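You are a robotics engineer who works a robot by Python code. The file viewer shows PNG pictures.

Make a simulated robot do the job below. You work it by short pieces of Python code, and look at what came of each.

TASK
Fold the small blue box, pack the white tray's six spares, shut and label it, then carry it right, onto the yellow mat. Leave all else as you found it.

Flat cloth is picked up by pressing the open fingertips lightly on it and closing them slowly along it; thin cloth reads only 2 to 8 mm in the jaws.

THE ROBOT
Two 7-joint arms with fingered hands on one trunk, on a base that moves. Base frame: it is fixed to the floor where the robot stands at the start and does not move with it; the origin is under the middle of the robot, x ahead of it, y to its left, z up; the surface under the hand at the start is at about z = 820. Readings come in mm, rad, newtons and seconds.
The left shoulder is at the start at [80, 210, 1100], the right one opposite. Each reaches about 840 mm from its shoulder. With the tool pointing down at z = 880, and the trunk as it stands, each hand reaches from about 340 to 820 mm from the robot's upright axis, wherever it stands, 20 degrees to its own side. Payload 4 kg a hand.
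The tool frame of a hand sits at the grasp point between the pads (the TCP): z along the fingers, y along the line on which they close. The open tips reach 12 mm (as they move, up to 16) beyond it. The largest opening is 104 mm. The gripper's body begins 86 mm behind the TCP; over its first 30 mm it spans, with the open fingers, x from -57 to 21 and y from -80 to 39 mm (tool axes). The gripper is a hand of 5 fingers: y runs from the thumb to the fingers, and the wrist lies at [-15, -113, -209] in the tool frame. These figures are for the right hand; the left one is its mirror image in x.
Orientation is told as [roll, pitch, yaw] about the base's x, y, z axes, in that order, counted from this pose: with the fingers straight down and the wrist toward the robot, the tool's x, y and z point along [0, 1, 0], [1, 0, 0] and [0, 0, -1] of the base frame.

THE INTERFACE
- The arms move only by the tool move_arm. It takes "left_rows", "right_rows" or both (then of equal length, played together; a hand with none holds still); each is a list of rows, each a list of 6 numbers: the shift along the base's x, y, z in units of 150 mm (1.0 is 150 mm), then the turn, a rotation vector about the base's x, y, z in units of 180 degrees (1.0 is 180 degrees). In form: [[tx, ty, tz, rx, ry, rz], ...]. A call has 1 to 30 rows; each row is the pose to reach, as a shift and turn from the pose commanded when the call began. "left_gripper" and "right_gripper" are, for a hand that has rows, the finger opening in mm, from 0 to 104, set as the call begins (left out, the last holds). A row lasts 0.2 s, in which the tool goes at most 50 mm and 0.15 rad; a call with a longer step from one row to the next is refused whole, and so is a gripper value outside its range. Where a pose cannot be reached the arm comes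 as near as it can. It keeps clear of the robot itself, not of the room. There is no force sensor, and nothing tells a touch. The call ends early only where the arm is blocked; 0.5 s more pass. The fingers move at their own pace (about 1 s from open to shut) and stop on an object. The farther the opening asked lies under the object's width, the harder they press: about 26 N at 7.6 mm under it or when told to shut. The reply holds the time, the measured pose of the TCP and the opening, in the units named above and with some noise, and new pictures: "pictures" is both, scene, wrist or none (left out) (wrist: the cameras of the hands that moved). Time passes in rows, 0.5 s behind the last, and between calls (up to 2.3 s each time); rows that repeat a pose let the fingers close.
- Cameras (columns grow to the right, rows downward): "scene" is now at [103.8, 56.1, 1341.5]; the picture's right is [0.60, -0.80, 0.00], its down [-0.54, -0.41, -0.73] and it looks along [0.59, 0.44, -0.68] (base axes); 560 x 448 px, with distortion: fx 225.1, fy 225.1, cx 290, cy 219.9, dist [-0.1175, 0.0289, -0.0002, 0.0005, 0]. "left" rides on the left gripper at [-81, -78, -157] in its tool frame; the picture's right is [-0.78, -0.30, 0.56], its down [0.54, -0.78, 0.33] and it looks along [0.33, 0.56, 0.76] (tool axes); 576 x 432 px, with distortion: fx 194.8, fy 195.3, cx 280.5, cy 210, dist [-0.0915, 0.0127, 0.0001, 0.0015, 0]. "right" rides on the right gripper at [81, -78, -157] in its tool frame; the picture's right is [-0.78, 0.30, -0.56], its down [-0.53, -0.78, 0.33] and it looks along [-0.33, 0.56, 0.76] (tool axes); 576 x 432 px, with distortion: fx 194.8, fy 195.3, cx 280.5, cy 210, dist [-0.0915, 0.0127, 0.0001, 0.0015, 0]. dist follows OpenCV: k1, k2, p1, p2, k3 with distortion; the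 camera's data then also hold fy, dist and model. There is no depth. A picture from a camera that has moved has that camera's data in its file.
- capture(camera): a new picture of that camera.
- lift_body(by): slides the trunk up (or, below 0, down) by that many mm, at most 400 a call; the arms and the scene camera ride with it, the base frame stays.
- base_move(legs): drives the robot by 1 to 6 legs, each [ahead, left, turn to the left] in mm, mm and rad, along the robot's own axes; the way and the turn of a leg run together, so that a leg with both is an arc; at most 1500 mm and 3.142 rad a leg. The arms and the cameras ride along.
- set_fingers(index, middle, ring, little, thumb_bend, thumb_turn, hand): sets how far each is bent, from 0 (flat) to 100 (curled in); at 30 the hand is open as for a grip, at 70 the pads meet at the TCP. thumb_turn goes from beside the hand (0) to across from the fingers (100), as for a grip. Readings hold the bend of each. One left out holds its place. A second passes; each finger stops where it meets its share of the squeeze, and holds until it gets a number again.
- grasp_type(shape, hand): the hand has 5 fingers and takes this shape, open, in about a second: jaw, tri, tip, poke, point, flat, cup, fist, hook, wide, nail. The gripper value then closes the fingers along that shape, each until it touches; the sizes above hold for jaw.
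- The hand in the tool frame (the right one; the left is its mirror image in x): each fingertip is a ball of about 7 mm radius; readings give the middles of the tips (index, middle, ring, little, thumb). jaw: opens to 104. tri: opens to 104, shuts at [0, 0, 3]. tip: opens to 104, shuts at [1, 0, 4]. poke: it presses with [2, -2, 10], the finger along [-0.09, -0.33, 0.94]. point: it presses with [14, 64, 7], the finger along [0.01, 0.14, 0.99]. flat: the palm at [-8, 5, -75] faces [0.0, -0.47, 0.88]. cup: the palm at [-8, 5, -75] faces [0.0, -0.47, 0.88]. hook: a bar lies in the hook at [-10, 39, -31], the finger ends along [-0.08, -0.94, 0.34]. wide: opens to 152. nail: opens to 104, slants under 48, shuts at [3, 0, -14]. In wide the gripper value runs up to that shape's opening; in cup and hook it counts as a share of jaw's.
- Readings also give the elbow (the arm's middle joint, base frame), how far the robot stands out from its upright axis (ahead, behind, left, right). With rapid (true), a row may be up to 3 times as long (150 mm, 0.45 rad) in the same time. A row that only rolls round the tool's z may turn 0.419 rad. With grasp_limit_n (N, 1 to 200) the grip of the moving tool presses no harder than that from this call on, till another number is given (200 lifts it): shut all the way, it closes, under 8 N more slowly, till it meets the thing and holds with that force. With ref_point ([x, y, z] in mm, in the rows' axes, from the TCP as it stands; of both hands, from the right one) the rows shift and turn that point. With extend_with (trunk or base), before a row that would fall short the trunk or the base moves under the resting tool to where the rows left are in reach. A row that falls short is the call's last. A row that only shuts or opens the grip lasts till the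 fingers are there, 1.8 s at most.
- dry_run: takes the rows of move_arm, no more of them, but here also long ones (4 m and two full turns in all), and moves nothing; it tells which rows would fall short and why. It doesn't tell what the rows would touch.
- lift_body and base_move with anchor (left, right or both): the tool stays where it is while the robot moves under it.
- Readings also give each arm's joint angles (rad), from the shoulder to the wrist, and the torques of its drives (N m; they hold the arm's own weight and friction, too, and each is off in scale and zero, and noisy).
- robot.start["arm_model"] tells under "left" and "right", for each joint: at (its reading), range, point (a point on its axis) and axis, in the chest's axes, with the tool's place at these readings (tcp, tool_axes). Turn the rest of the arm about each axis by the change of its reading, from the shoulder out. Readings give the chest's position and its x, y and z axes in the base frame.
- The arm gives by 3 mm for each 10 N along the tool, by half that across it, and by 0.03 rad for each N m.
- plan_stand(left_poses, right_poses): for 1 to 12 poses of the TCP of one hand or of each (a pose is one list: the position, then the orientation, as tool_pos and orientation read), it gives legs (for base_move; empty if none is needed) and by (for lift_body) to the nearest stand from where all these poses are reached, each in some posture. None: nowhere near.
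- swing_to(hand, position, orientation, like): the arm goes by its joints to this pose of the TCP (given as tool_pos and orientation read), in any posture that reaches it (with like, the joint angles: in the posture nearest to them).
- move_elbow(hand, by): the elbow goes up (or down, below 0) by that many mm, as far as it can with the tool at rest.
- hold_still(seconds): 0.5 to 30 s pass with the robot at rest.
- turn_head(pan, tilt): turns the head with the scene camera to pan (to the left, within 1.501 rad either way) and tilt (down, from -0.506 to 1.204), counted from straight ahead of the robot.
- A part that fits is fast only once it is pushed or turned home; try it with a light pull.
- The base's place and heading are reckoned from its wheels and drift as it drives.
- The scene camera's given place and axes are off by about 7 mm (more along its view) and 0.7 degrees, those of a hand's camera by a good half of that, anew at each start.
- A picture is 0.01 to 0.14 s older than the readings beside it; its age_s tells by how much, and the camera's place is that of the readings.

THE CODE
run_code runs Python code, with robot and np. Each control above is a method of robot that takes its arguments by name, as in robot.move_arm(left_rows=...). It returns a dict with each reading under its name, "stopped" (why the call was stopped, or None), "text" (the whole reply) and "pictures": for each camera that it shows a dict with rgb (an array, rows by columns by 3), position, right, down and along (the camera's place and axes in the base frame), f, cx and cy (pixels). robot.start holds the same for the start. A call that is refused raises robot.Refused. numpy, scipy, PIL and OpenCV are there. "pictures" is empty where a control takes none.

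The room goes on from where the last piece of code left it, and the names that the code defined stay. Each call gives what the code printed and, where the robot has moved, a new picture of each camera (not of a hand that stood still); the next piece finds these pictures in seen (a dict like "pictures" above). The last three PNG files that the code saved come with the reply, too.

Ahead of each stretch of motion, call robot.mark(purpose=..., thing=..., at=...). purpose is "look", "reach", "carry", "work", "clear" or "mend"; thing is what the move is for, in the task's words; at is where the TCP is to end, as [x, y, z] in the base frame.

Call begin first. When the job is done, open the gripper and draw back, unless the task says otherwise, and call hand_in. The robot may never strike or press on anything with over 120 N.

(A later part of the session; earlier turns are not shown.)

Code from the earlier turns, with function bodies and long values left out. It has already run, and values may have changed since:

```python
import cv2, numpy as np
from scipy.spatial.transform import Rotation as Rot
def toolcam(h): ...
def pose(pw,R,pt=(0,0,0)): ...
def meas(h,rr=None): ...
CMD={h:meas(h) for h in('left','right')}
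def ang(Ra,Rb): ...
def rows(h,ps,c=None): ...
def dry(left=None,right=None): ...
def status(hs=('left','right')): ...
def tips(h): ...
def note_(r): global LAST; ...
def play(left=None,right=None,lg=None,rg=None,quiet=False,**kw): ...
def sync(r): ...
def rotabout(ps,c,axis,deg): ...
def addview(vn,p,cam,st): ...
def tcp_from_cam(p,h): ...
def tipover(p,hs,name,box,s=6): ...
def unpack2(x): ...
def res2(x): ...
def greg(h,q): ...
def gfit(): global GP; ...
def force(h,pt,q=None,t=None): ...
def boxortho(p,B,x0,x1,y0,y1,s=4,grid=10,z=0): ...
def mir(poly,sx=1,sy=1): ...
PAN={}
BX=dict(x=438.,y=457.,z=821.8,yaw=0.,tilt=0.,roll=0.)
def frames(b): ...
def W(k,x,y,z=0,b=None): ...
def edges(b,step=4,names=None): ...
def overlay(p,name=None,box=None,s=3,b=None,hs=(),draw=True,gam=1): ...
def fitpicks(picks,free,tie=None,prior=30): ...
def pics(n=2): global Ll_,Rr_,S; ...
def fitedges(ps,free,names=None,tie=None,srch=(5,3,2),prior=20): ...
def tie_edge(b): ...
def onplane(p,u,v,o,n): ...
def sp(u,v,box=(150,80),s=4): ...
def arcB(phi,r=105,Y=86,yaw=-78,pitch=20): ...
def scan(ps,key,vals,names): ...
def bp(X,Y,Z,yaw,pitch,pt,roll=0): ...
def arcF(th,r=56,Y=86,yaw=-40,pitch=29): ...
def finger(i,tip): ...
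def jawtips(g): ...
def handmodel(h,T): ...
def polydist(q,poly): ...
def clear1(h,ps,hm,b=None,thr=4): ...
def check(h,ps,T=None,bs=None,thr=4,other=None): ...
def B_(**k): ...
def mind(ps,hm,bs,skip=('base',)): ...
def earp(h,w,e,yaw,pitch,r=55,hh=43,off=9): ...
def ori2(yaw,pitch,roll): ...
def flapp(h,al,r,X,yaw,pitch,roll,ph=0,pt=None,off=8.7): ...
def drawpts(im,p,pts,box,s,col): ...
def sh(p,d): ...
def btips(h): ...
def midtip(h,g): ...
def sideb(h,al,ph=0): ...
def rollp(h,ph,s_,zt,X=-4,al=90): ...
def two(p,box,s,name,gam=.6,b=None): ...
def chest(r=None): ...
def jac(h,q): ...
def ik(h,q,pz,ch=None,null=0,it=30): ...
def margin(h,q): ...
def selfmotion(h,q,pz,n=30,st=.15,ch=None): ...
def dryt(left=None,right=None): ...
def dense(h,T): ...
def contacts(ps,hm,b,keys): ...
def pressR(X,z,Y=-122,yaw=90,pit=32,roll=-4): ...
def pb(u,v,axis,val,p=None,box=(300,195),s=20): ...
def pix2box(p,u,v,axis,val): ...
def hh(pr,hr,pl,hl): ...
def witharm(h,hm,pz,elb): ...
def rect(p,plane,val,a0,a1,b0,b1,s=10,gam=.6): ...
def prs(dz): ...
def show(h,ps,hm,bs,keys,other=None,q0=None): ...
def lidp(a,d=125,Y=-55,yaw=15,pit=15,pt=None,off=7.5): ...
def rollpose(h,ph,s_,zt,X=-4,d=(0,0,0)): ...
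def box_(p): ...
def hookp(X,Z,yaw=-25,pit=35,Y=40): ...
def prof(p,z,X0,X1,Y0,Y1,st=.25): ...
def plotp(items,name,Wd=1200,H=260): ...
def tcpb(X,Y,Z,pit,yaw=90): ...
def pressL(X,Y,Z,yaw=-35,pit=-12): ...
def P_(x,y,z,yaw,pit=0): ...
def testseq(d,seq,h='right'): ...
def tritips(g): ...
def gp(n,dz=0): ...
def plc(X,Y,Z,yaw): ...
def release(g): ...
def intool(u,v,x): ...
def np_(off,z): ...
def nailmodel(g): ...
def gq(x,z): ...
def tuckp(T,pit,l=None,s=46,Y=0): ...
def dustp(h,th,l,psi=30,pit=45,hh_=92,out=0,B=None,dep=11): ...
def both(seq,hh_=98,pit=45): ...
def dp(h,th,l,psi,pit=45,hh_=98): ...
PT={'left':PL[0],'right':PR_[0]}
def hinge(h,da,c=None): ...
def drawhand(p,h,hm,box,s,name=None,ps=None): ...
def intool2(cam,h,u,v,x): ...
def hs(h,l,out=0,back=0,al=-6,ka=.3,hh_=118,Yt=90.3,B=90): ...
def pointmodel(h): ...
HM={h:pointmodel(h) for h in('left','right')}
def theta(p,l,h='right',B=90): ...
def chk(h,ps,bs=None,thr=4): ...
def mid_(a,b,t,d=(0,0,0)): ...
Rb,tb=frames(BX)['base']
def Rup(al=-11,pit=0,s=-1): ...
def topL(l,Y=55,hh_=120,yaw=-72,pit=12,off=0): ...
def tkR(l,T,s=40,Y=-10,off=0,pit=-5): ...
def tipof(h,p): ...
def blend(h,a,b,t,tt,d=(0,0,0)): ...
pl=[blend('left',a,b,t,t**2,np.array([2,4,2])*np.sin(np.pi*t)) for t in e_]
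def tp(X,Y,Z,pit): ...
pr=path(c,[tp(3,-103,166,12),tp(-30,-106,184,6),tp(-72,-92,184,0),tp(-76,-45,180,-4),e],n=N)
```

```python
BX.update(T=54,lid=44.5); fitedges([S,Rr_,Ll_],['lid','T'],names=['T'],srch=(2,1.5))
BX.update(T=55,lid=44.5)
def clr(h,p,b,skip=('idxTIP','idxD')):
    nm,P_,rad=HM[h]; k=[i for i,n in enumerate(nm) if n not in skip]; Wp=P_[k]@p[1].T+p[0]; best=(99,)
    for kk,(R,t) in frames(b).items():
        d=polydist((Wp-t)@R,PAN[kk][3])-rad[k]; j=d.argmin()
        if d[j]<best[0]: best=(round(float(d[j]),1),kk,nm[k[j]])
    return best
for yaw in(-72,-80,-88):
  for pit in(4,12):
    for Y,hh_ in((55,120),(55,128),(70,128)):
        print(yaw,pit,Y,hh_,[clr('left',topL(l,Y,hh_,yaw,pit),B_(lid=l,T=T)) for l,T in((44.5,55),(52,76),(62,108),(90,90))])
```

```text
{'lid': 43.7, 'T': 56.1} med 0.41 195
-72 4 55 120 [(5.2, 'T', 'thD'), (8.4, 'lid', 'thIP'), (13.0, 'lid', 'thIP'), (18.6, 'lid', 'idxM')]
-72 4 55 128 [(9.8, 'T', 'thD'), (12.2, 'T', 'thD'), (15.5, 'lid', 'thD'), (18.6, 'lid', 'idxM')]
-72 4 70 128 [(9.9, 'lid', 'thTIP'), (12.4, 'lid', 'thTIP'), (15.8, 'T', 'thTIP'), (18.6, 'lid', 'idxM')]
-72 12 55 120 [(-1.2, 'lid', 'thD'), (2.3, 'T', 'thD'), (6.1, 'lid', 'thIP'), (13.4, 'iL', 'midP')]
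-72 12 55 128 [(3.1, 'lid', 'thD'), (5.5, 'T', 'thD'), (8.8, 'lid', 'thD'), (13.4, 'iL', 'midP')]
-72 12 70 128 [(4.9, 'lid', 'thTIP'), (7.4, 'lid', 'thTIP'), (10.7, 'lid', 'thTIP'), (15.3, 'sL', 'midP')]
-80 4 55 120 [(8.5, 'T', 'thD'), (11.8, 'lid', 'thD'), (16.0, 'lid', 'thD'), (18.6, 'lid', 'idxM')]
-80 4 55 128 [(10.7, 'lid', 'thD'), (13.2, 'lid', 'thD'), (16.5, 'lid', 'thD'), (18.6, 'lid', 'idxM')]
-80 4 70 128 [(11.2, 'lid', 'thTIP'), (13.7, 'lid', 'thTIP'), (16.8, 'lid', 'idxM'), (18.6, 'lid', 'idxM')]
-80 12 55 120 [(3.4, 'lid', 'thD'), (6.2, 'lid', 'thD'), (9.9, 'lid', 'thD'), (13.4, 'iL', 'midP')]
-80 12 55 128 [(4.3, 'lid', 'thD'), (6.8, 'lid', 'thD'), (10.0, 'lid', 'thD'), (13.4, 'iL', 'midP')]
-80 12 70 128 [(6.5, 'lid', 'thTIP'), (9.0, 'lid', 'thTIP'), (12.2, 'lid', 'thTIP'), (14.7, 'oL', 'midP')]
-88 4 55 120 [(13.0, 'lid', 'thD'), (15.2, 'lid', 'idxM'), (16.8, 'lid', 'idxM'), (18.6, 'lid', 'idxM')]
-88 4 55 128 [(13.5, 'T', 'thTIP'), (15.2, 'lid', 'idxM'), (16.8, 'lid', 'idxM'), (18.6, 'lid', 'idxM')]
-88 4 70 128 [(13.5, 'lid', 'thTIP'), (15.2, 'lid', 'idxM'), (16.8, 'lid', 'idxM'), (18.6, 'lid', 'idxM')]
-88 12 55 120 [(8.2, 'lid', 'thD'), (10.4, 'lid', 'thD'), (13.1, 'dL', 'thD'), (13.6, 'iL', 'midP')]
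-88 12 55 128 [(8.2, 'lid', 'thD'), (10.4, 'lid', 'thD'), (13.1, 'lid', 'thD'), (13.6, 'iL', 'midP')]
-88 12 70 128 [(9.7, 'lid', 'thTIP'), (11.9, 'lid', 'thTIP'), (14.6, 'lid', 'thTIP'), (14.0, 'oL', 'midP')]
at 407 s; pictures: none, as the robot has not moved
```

```python
BX.update(T=55.5,lid=44.3)
def tL(l,off=0,Y=55): return topL(l,Y,124,-74,5,off)
def tR(l,T,s=48,off=0): return tkR(l,T,s,-10,off)
def retarget(h,ps,new):
    old=ps[-1]; dR=Rot.from_matrix(new[1]@old[1].T).as_rotvec(); dp=tipof(h,new)-tipof(h,old); out=[]; n=len(ps)
    for i,p in enumerate(ps):
        u=(i+1)/n; u=u*u*(3-2*u)
        out.append(pose(tipof(h,p)+dp*u,Rot.from_rotvec(dR*u).as_matrix()@p[1],PT[h]))
    return out
pl1=retarget('left',pl,tL(45)); pr1=retarget('right',pr,tR(44.5,55.5,off=3))
chk('left',pl1); chk('right',pr1)
for h,ps in(('left',pl1),('right',pr1)):
    q=[CMD[h]]+ps; print(max(ang(a[1],b[1]) for a,b in zip(q,q[1:])),max(np.linalg.norm(a[0]-b[0]) for a,b in zip(q,q[1:])))
print(dryt(pl1,pr1))
LT=[(46,62),(48.5,70),(51,78),(54,86),(57,94),(60,102),(62,109)]
pl2=[tL(l) for l,T in LT]; pr2=[tR(l,T) for l,T in LT]
print(dryt(pl1+pl2,pr1+pr2))
bs=[B_(lid=l,T=T) for l,T in LT]
for p,q,b in zip(pl2,pr2,bs): print(clr('left',p,b),clr('right',q,b),((tipof('right',q)-tb)@Rb).round(0),((W('T',349,0,-1,b)-tb)@Rb).round(0))
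def hh2(a,b):
    A=HM['left'][1]@a[1].T+a[0];B=HM['right'][1]@b[1].T+b[0]
    return (np.linalg.norm(A[:,None]-B[None],axis=2)-HM['left'][2][:,None]-HM['right'][2][None]).min().round(0)
print([hh2(a,b) for a,b in zip(pl1+pl2,pr1+pr2)])
```

```text
l 0 {'lid': ('idxD', 1.7), 'dL': ('midP', -0.1)}
l 1 {'lid': ('idxD', 3.0), 'dL': ('idxD', 3.0)}
l 2 {'lid': ('idxTIP', 3.6)}
l 3 {'lid': ('idxTIP', 3.9)}
l 7 {'lid': ('idxTIP', 3.9)}
l 8 {'lid': ('idxTIP', 3.4)}
l 9 {'lid': ('idxTIP', 2.7), 'dL': ('thTIP', 3.2)}
l 10 {'lid': ('thTIP', 0.8), 'T': ('thTIP', 3.5), 'dL': ('thTIP', 2.3)}
l 11 {'lid': ('idxTIP', 0.9), 'T': ('thTIP', 2.1), 'dL': ('thTIP', 4.0)}
l 12 {'lid': ('idxTIP', -0.0), 'T': ('thTIP', 3.4)}
l 13 {'lid': ('idxTIP', -0.9), 'T': ('thD', 3.5)}
l 14 {'lid': ('idxTIP', -1.7)}
r 0 {'dR': ('midP', -2.6)}
r 1 {'dR': ('midP', 3.4)}
r 14 {'T': ('idxM', 2.2)}
0.147244998483027 6.988281713328141
0.03369888331454693 18.35776307675628
every row is in reach
every row is in reach
(7.2, 'lid', 'thD') (0.3, 'T', 'idxM') [-78. -10. 161.] [-88.   0. 149.]
(8.2, 'lid', 'thD') (1.1, 'T', 'idxM') [-81. -10. 148.] [-88.  -0. 135.]
(9.2, 'lid', 'thD') (1.8, 'T', 'idxM') [-81. -10. 135.] [-86.   0. 120.]
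(10.4, 'lid', 'thD') (2.5, 'T', 'idxM') [-80. -10. 121.] [-83.  -0. 106.]
(11.6, 'lid', 'thD') (3.1, 'T', 'idxM') [-78. -10. 108.] [-77.   0.  93.]
(12.8, 'lid', 'thD') (3.6, 'T', 'idxM') [-74. -10.  97.] [-71.  -0.  82.]
(13.6, 'lid', 'thD') (3.8, 'T', 'idxM') [-70. -10.  89.] [-64.  -0.  75.]
[np.float64(178.0), np.float64(185.0), np.float64(187.0), np.float64(188.0), np.float64(190.0), np.float64(190.0), np.float64(188.0), np.float64(183.0), np.float64(173.0), np.float64(157.0), np.float64(138.0), np.float64(122.0), np.float64(108.0), np.float64(94.0), np.float64(82.0), np.float64(81.0), np.float64(80.0), np.float64(79.0), np.float64(77.0), np.float64(76.0), np.float64(74.0), np.float64(73.0)]
at 407 s; pictures: scene
```

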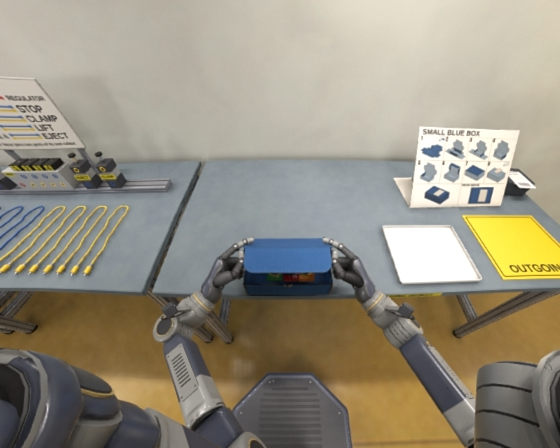

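```python
robot.mark(purpose='work',thing='box lid and its tuck flap',at=[float(v) for v in pr2[2][0]])
play(pl1+pl2[:3],pr1+pr2[:3])
pics(2)
BX.update(lid=51,T=78)
overlay(Rr_,'r.png',(140,130,420,380),4,gam=.7,hs=('left','right'))
overlay(Ll_,'l.png',None,2,gam=.7)
overlay(S,'s.png',(200,190,380,330),6,gam=.7,hs=('left','right'))
```

```text
left tcp [467.2 600.9 969.3] err [ 0.1 -0.4  1.7] rot [ 0.1 -0.2  0. ] gap 0.1 q [0.812, 0.768, -0.918, 1.84, 1.278, -1.653, -0.641] elb [244.9, 842.8, 975.5]
right tcp [344.7 487.1 949.9] err [-0.9  0.2  1.3] rot [ 0.2 -0.4 -0.2] gap 0.0 q [-0.614, -0.749, 0.009, 2.101, -0.438, 0.173, 2.056] elb [-60.9, 141.7, 993.7]
at 411 s; pictures: scene, right, left, r.png, l.png, s.png
```

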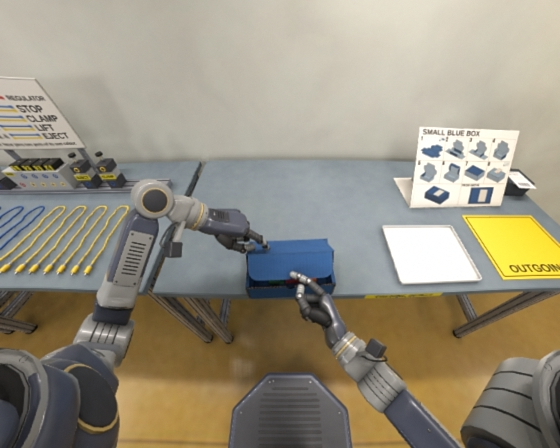

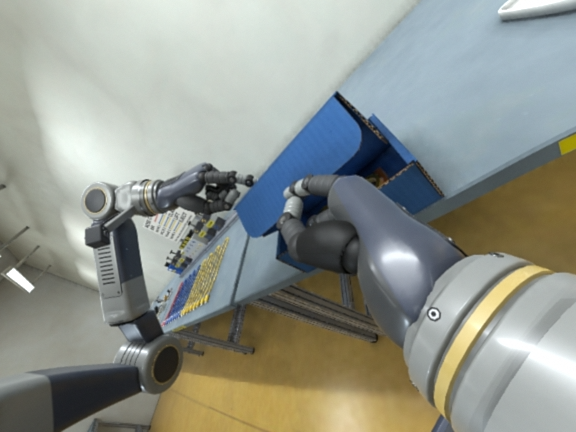

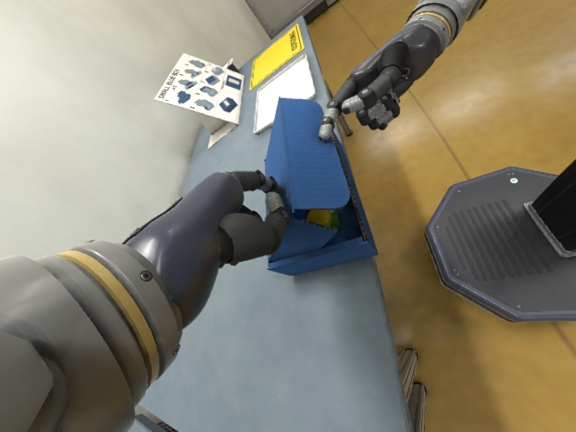

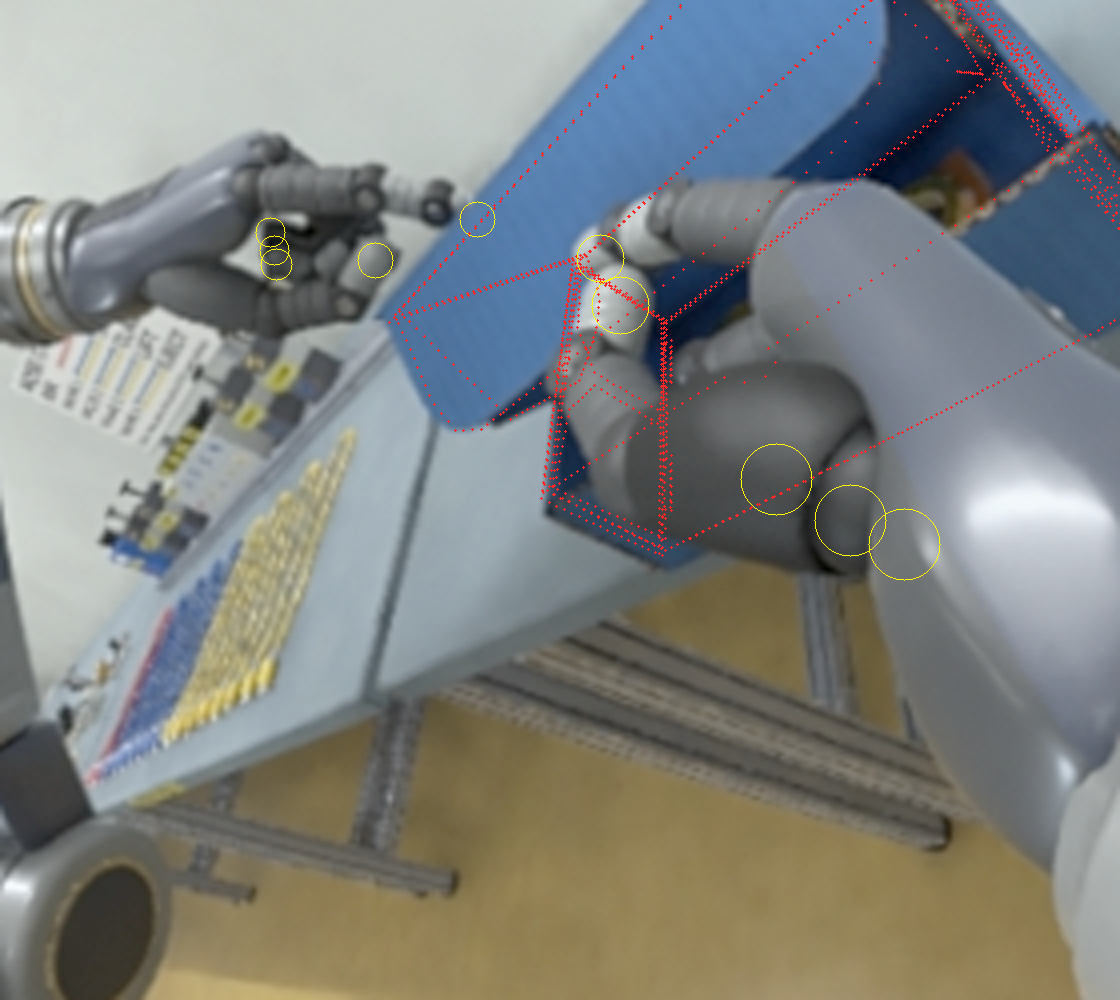

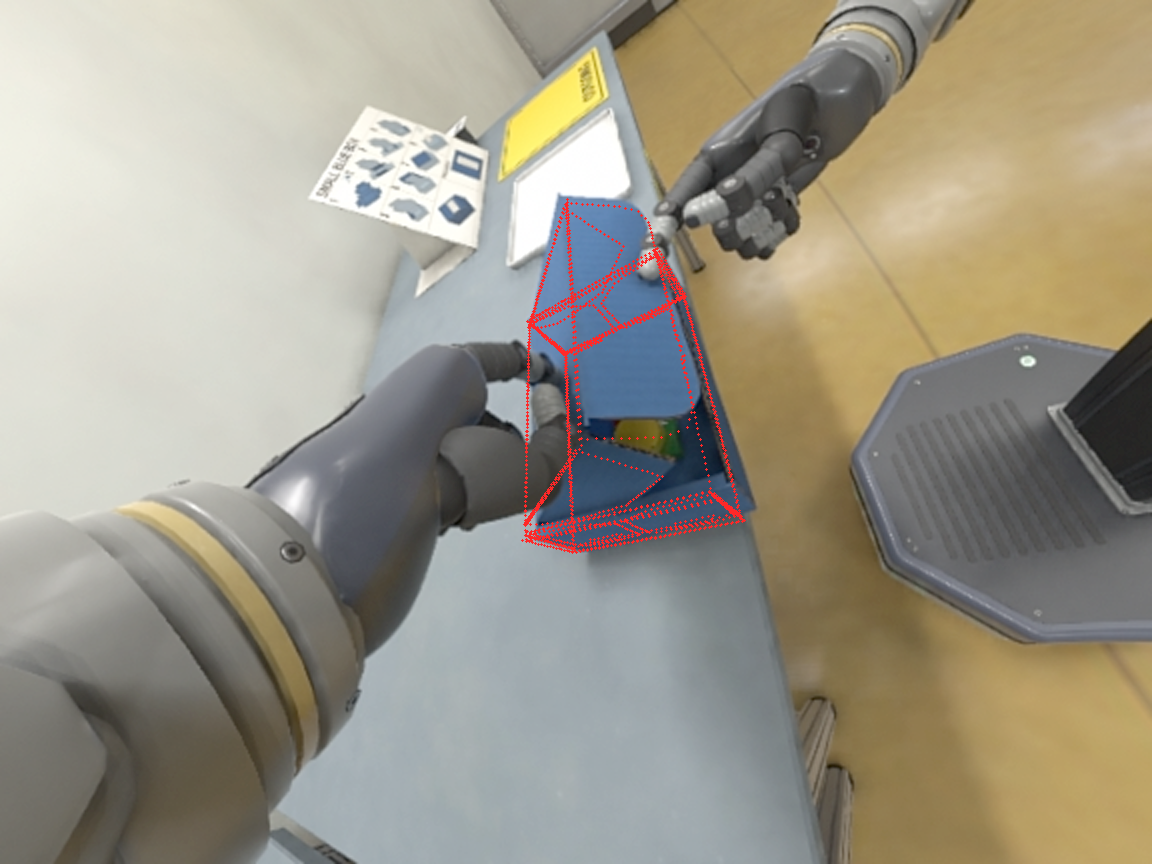

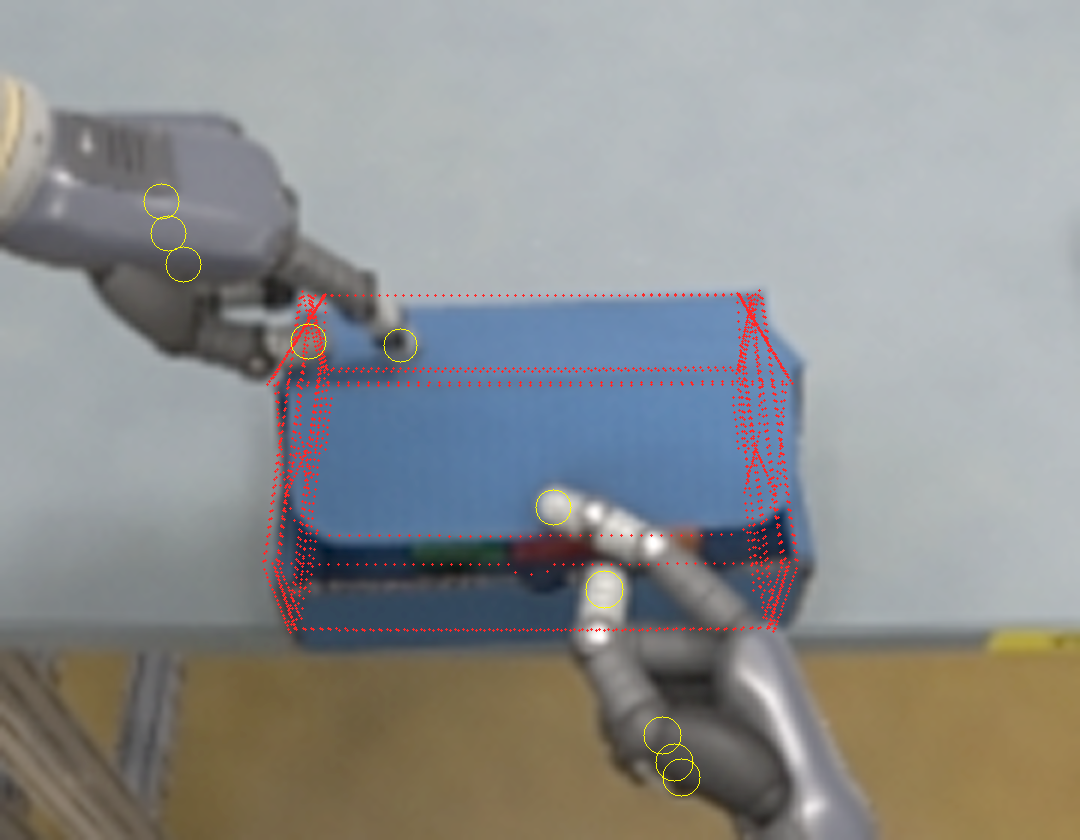

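```python
BX.update(x=484.5,y=476,yaw=1.8,lid=47.5,T=80)
fitedges([S,Rr_,Ll_],['x','y','yaw','lid','T'],names=['T','F','lid'],srch=(4,3,2,1.5))
Rb,tb=frames(BX)['base']
overlay(Rr_,'r.png',(220,70,470,300),4,gam=.7,hs=('left','right'))
overlay(Ll_,'l.png',(230,80,410,290),5,gam=.7,hs=('left','right'))
overlay(S,'s.png',(220,220,360,315),7,gam=.7,hs=('left','right'))
for h in('left','right'): print(h,contacts(meas(h),HM[h],BX,['lid','T','F']),force(h,PT[h]))
```

```text
{'x': 482.5, 'y': 478.8, 'yaw': 3.3, 'lid': 47.3, 'T': 78.2} med 0.28 646
left {'lid': ('idxTIP', -0.4, [-8.0, 58.0, 153.0]), 'T': ('thD', 7.4, [-22.0, 103.0, 178.0]), 'F': ('idxTIP', 100.4, [-8.0, 58.0, 153.0])} (array([ 1.5, -1. , -0.9]), array([ 0.13, -0.76,  0.38,  0.34, -0.05, -0.02,  0.12]))
right {'lid': ('idxTIP', 44.1, [-76.0, -3.0, 137.0]), 'T': ('idxTIP', -6.1, [-76.0, -3.0, 137.0]), 'F': ('idxM', 60.5, [-81.0, -21.0, 136.0])} (array([-0.7,  0.1,  3.7]), array([ 0.36,  0.23, -0.73, -1.03,  0.5 ,  0.25,  0.51]))
at 411 s; pictures: r.png, l.png, s.png
```

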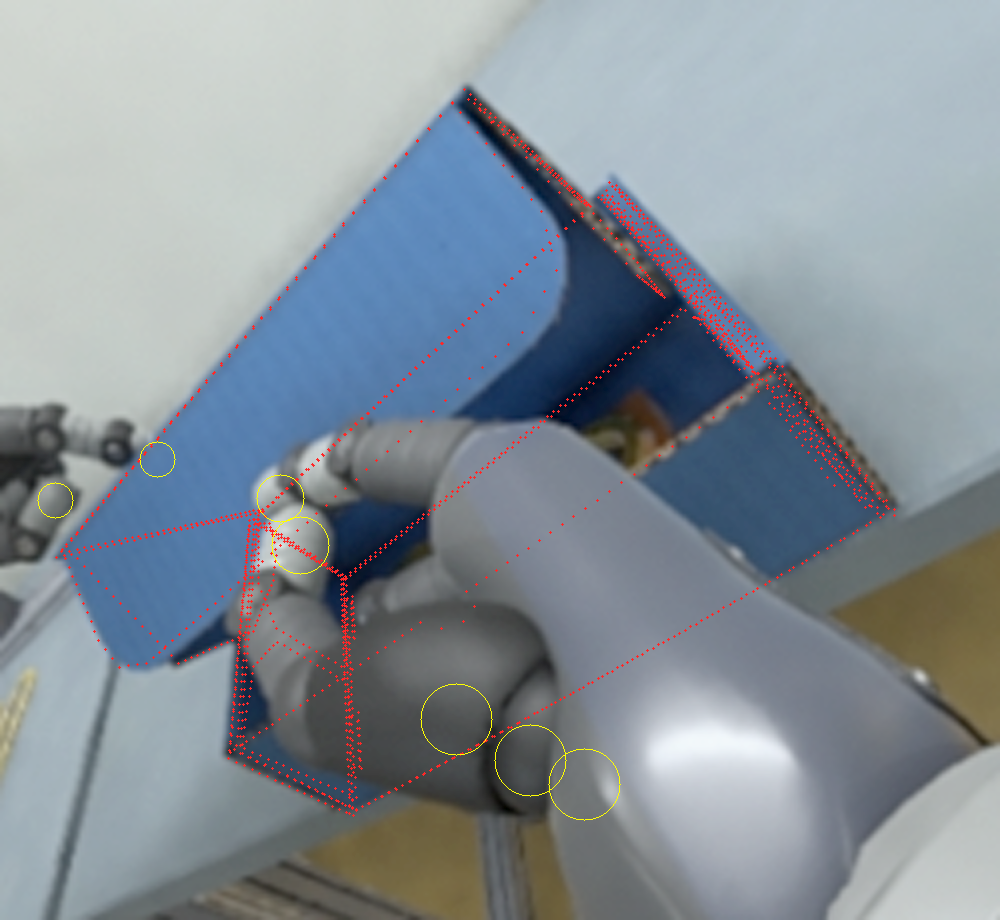

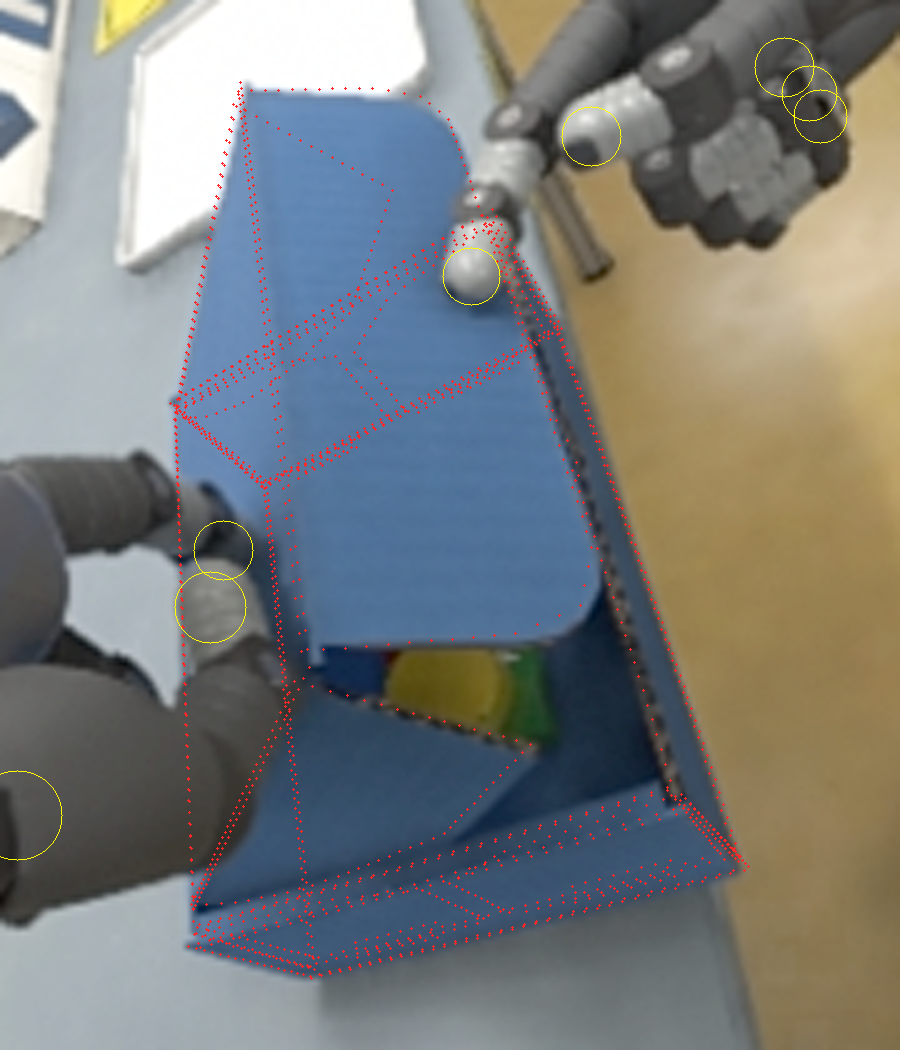

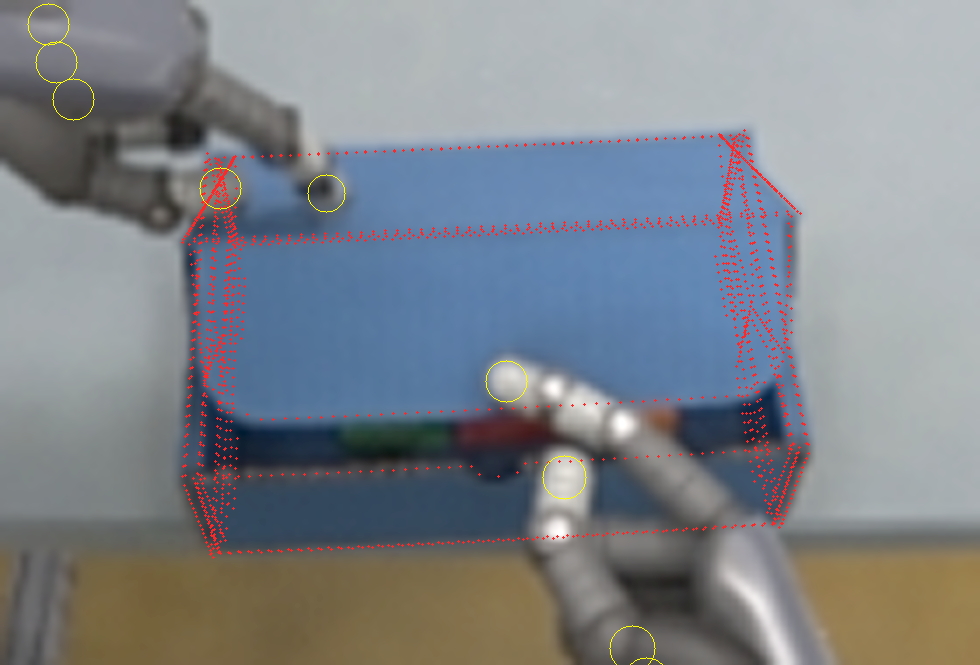

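```python
B1=dict(BX)
BX.update(T=85); fitedges([S,Rr_,Ll_],['lid','T'],names=['T'],srch=(3,2,1.5))
def tL(l,off=0,Y=56): return topL(l,Y,124,-75,5,off)
def tR(l,T,s=47,off=0): return tkR(l,T,s,-3,off)
LT=[(48.5,92),(51,99),(54,105),(57,109),(60,111),(62,112)]
pl2=[tL(l,-1) for l,T in LT]; pr2=[tR(l,T) for l,T in LT]
bs=[B_(lid=l,T=T) for l,T in LT]
for p,q,b in zip(pl2,pr2,bs): print(clr('left',p,b),clr('right',q,b),((tipof('left',p)-tb)@Rb).round(0),((tipof('right',q)-tb)@Rb).round(0),((W('T',349,0,-1,b)-tb)@Rb).round(0))
print(dryt(pl2,pr2))
overlay(Rr_,'r.png',(220,70,470,300),4,gam=.7,hs=('left','right'))
```

```text
{'lid': 48.1, 'T': 80.1} med 0.31 210
(7.5, 'lid', 'thD') (2.6, 'T', 'idxM') [-14.  56. 155.] [-71.  -3. 132.] [-73.  -0. 117.]
(8.5, 'lid', 'thD') (3.1, 'T', 'idxM') [-18.  56. 151.] [-69.  -3. 122.] [-69.   0. 106.]
(9.7, 'lid', 'thD') (3.5, 'T', 'idxM') [-22.  56. 146.] [-68.  -3. 112.] [-65.  -0.  96.]
(10.9, 'T', 'thD') (3.7, 'T', 'idxM') [-26.  56. 141.] [-67.  -3. 103.] [-62.   0.  87.]
(12.1, 'T', 'thD') (3.8, 'T', 'idxM') [-30.  56. 135.] [-67.  -3.  95.] [-61.   0.  80.]
(12.9, 'T', 'thD') (3.9, 'T', 'idxM') [-32.  56. 132.] [-67.  -3.  90.] [-61.   0.  75.]
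every row is in reach
at 411 s; pictures: scene, r.png
```

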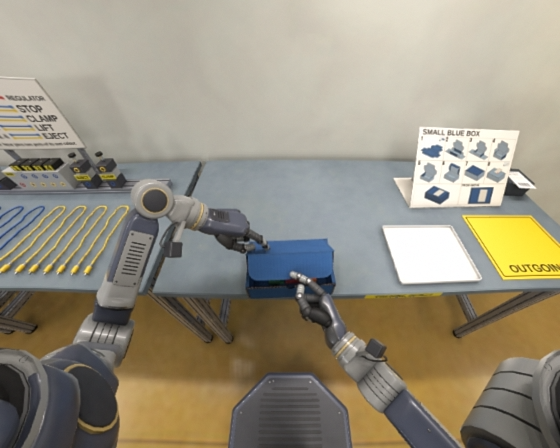

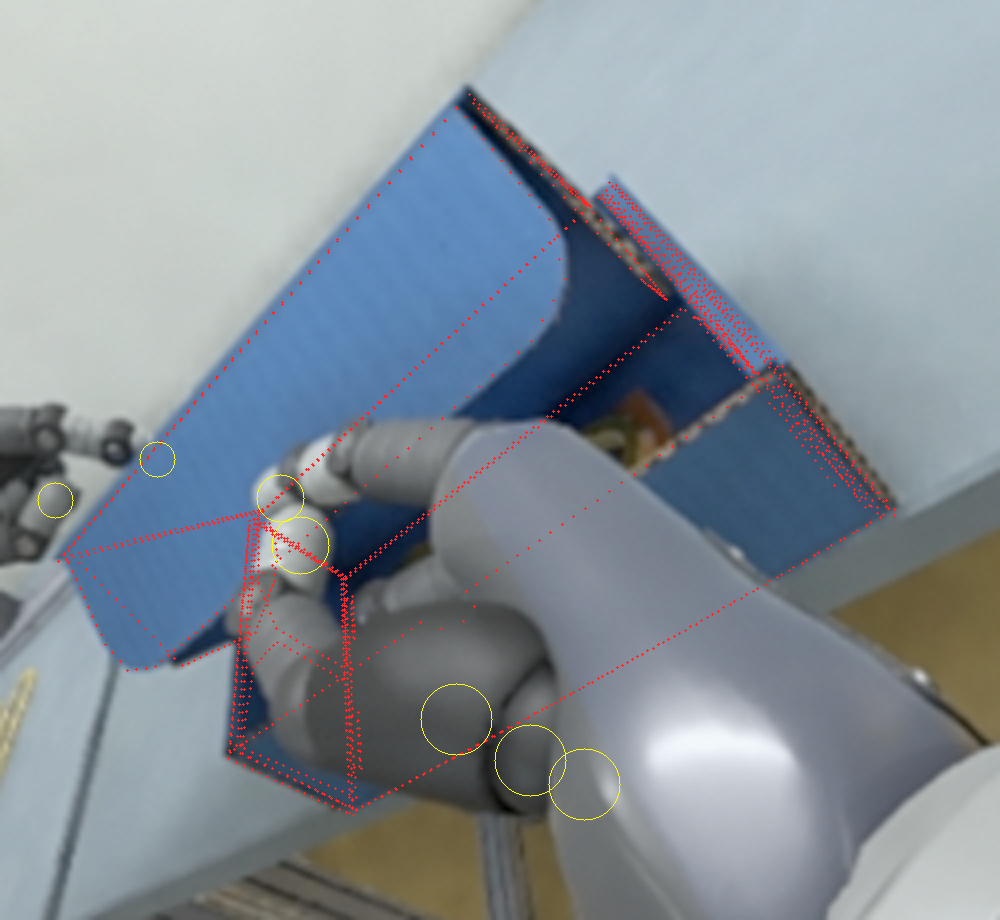

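```python
LT=[(48.5,90),(51,98),(54,104),(57,108),(60,110),(62,111)]
pl2=[tL(l,0) for l,T in LT]; pr2=[tR(l,T) for l,T in LT]
robot.mark(purpose='work',thing='box lid and its tuck flap',at=[float(v) for v in pr2[-1][0]])
play(pl2,pr2)
pics(2)
BX.update(lid=61,T=109)
fitedges([S,Rr_,Ll_],['x','y','yaw','lid','T'],names=['T','F','lid'],srch=(4,3,2,1.5))
Rb,tb=frames(BX)['base']
overlay(Rr_,'r.png',(220,50,470,300),4,gam=.7,hs=('left','right'))
overlay(Ll_,'l.png',(210,80,410,300),5,gam=.7,hs=('left','right'))
overlay(S,'s.png',(220,220,360,315),7,gam=.7,hs=('left','right'))
for h in('left','right'): print(h,contacts(meas(h),HM[h],BX,['lid','T','F']),force(h,PT[h]))
print(((W('T',349,0,-1)-tb)@Rb).round(0))
```

```text
left tcp [442.3 596.  950.2] err [ 1.3 -1.   1.5] rot [-0.2 -0.2 -0.1] gap 0.1 q [0.888, 0.648, -0.974, 1.95, 1.197, -1.66, -0.623] elb [212.8, 830.7, 953.1]
right tcp [354.4 483.5 902.5] err [ 2.5 -0.3 -1.1] rot [-0.1 -0.3  0.1] gap 96.1 q [-0.691, -0.684, 0.117, 1.925, -0.478, 0.305, 2.147] elb [-40.5, 137.3, 981.6]
{'x': 482.3, 'y': 476.9, 'yaw': 3.1, 'lid': 60.9, 'T': 106.3} med 0.28 686
left {'lid': ('idxTIP', -0.3, [-31.0, 57.0, 134.0]), 'T': ('thD', 12.8, [-46.0, 101.0, 159.0]), 'F': ('idxTIP', 71.9, [-31.0, 57.0, 134.0])} (array([ 2.1, -0.3,  0.3]), array([-0.4 ,  0.  ,  0.4 , -0.17, -0.  , -0.04,  0.05]))
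right {'lid': ('idxTIP', 40.5, [-65.0, -2.0, 90.0]), 'T': ('idxTIP', -6.6, [-65.0, -2.0, 90.0]), 'F': ('idxM', 11.8, [-76.0, -30.0, 88.0])} (array([-2. ,  2. ,  2.8]), array([ 0.05,  0.2 , -0.68, -0.79,  0.41,  0.17,  0.47]))
[-66.  -0.  79.]
at 413 s; pictures: scene, right, left, r.png, l.png, s.png
```

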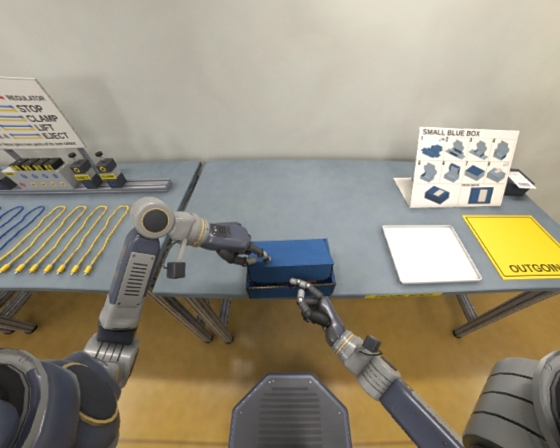

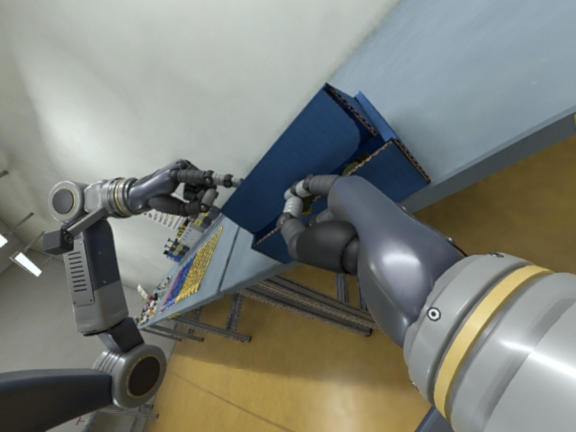

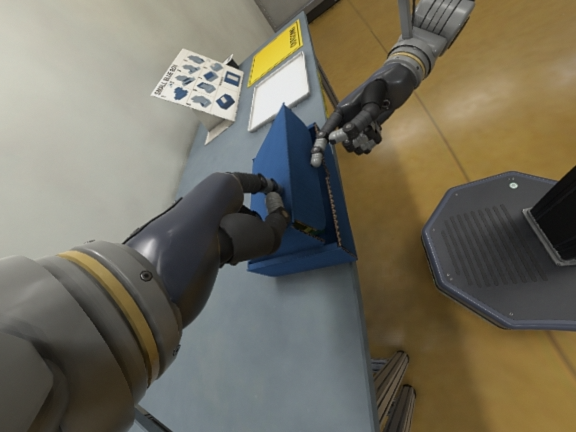

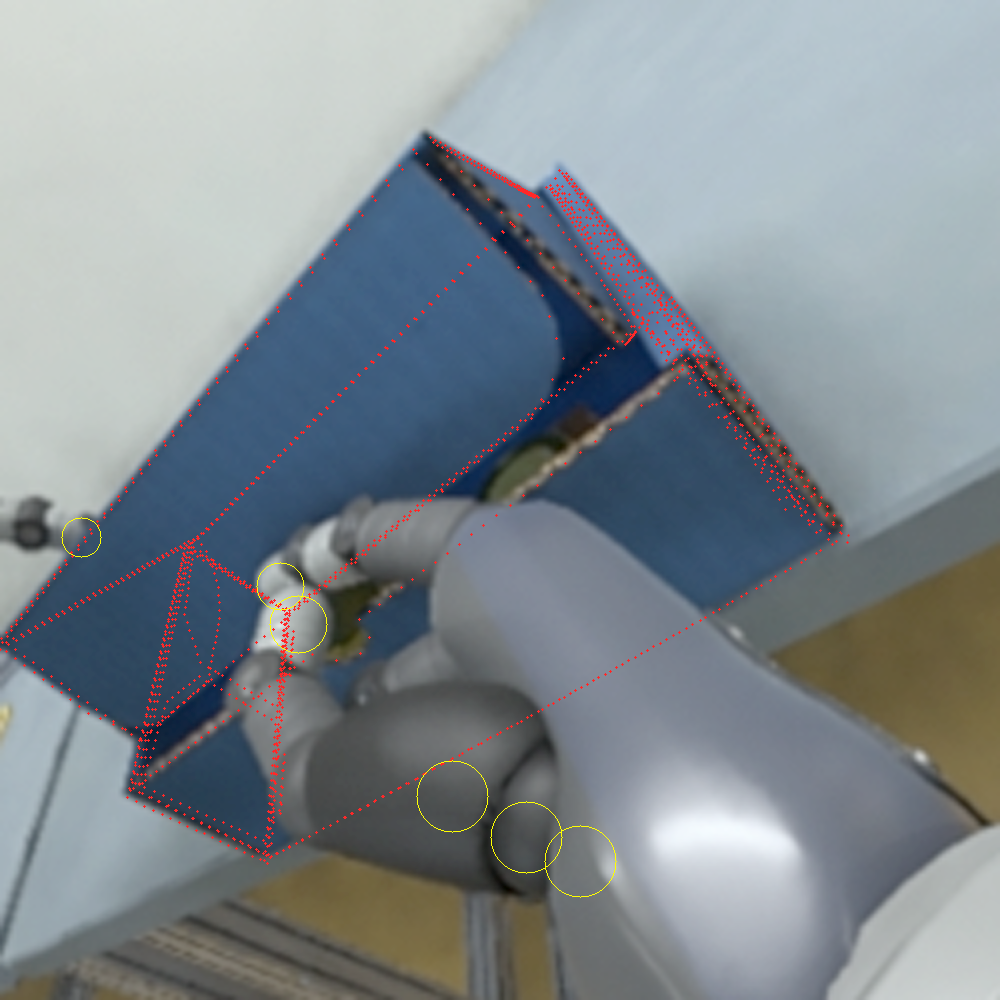

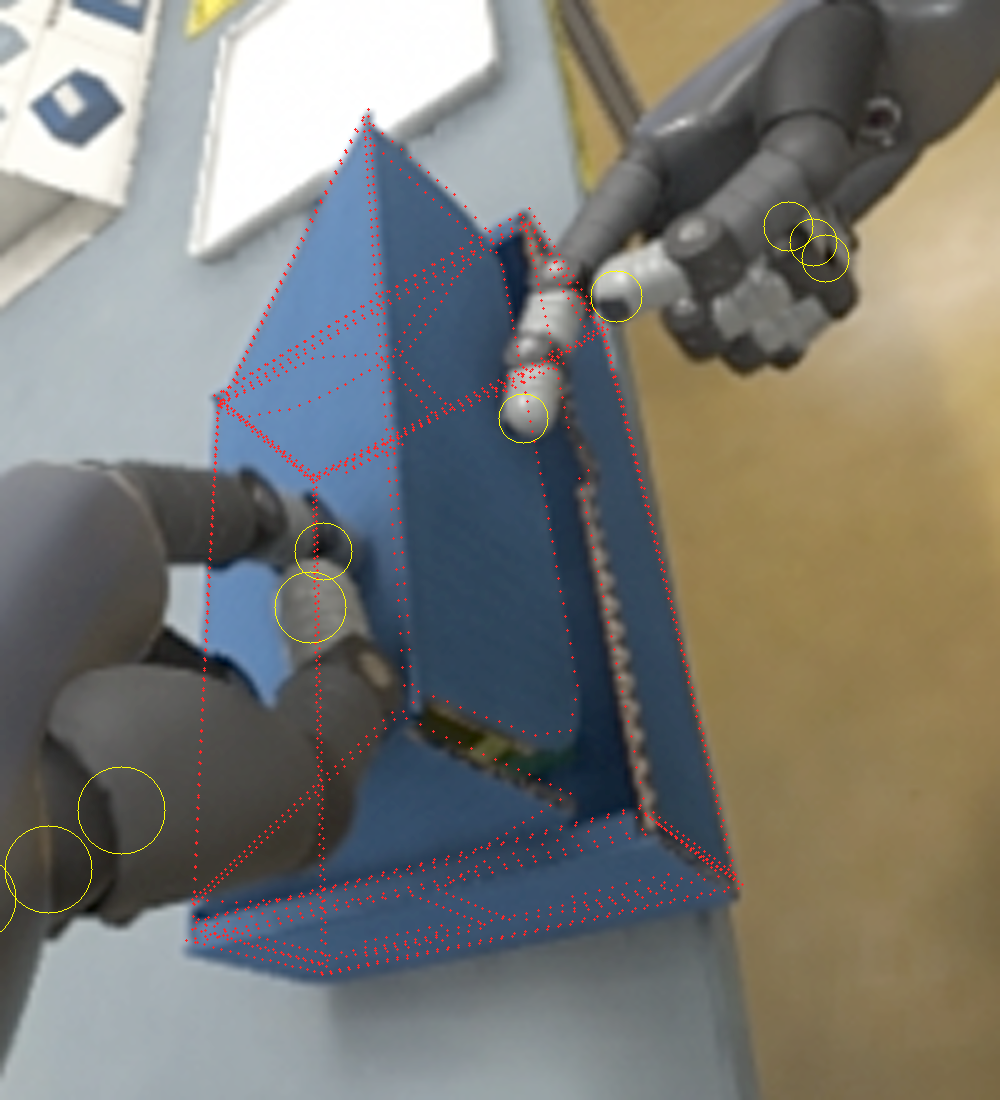

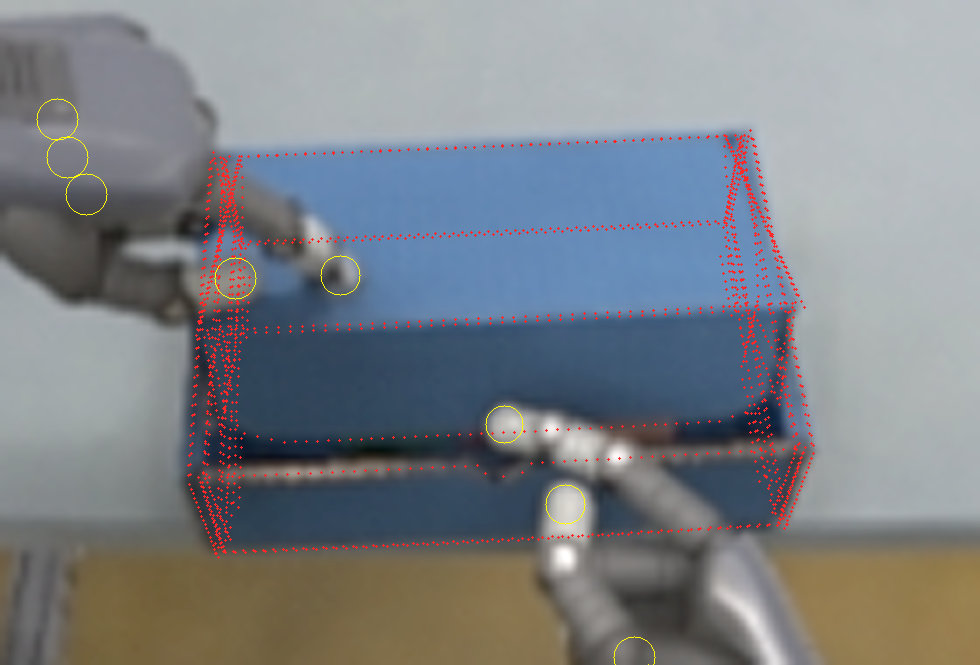

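```python
pl3=[tL(l,0) for l in(64,67,69.5,71)]
pr3=[sh(CMD['right'],Rb@np.array([-dx,0,-dz])) for dx,dz in((0,1),(.5,2),(2,2),(3,2))]
print(dryt(pl3,pr3))
robot.mark(purpose='work',thing='box lid and its tuck flap',at=[float(v) for v in pl3[-1][0]])
play(pl3,pr3)
pics(2)
BX.update(lid=70,T=104)
fitedges([S,Rr_,Ll_],['x','y','yaw','lid','T'],names=['T','F','lid'],srch=(4,3,2,1.5))
Rb,tb=frames(BX)['base']
overlay(Rr_,'r.png',(220,50,470,300),4,gam=.7,draw=False)
overlay(Ll_,'l.png',(210,80,410,300),5,gam=.7,draw=False)
overlay(S,'s.png',(220,220,360,315),7,gam=.7,hs=('left','right'))
for h in('left','right'): print(h,contacts(meas(h),HM[h],BX,['lid','T','F']),force(h,PT[h]))
print(((W('T',349,0,-1)-tb)@Rb).round(0))
```

```text
every row is in reach
left tcp [433.4 591.9 934.6] err [ 1.3 -2.8  3.3] rot [-0.6 -0.4  0.1] gap 96.1 q [0.93, 0.571, -1.014, 1.969, 1.148, -1.649, -0.668] elb [195.8, 821.3, 941.3]
right tcp [348.5 480.8 899.1] err [-0.4 -2.9 -2.5] rot [-0.3  0.4  0. ] gap 96.1 q [-0.677, -0.698, 0.103, 1.922, -0.473, 0.312, 2.138] elb [-47.1, 138.1, 983.3]
{'x': 483.3, 'y': 477.0, 'yaw': 3.0, 'lid': 68.7, 'T': 103.9} med 0.28 693
left {'lid': ('idxTIP', -1.1, [-41.0, 53.0, 119.0]), 'T': ('idxTIP', 12.5, [-41.0, 53.0, 119.0]), 'F': ('idxTIP', 53.7, [-41.0, 53.0, 119.0])} (array([ 2.7, -0.1,  3. ]), array([-0.25, -0.23,  0.4 , -0.02, -0.02, -0.04,  0.13]))
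right {'lid': ('idxTIP', 28.1, [-72.0, -4.0, 85.0]), 'T': ('idxTIP', -1.6, [-72.0, -4.0, 85.0]), 'F': ('idxM', 8.9, [-76.0, -23.0, 84.0])} (array([-3.3,  0.4, -0.2]), array([-0.53,  0.27, -0.27, -1.11,  0.47,  0.24,  0.56]))
[-69.  -0.  59.]
at 414 s; pictures: scene, right, left, r.png, l.png, s.png
```

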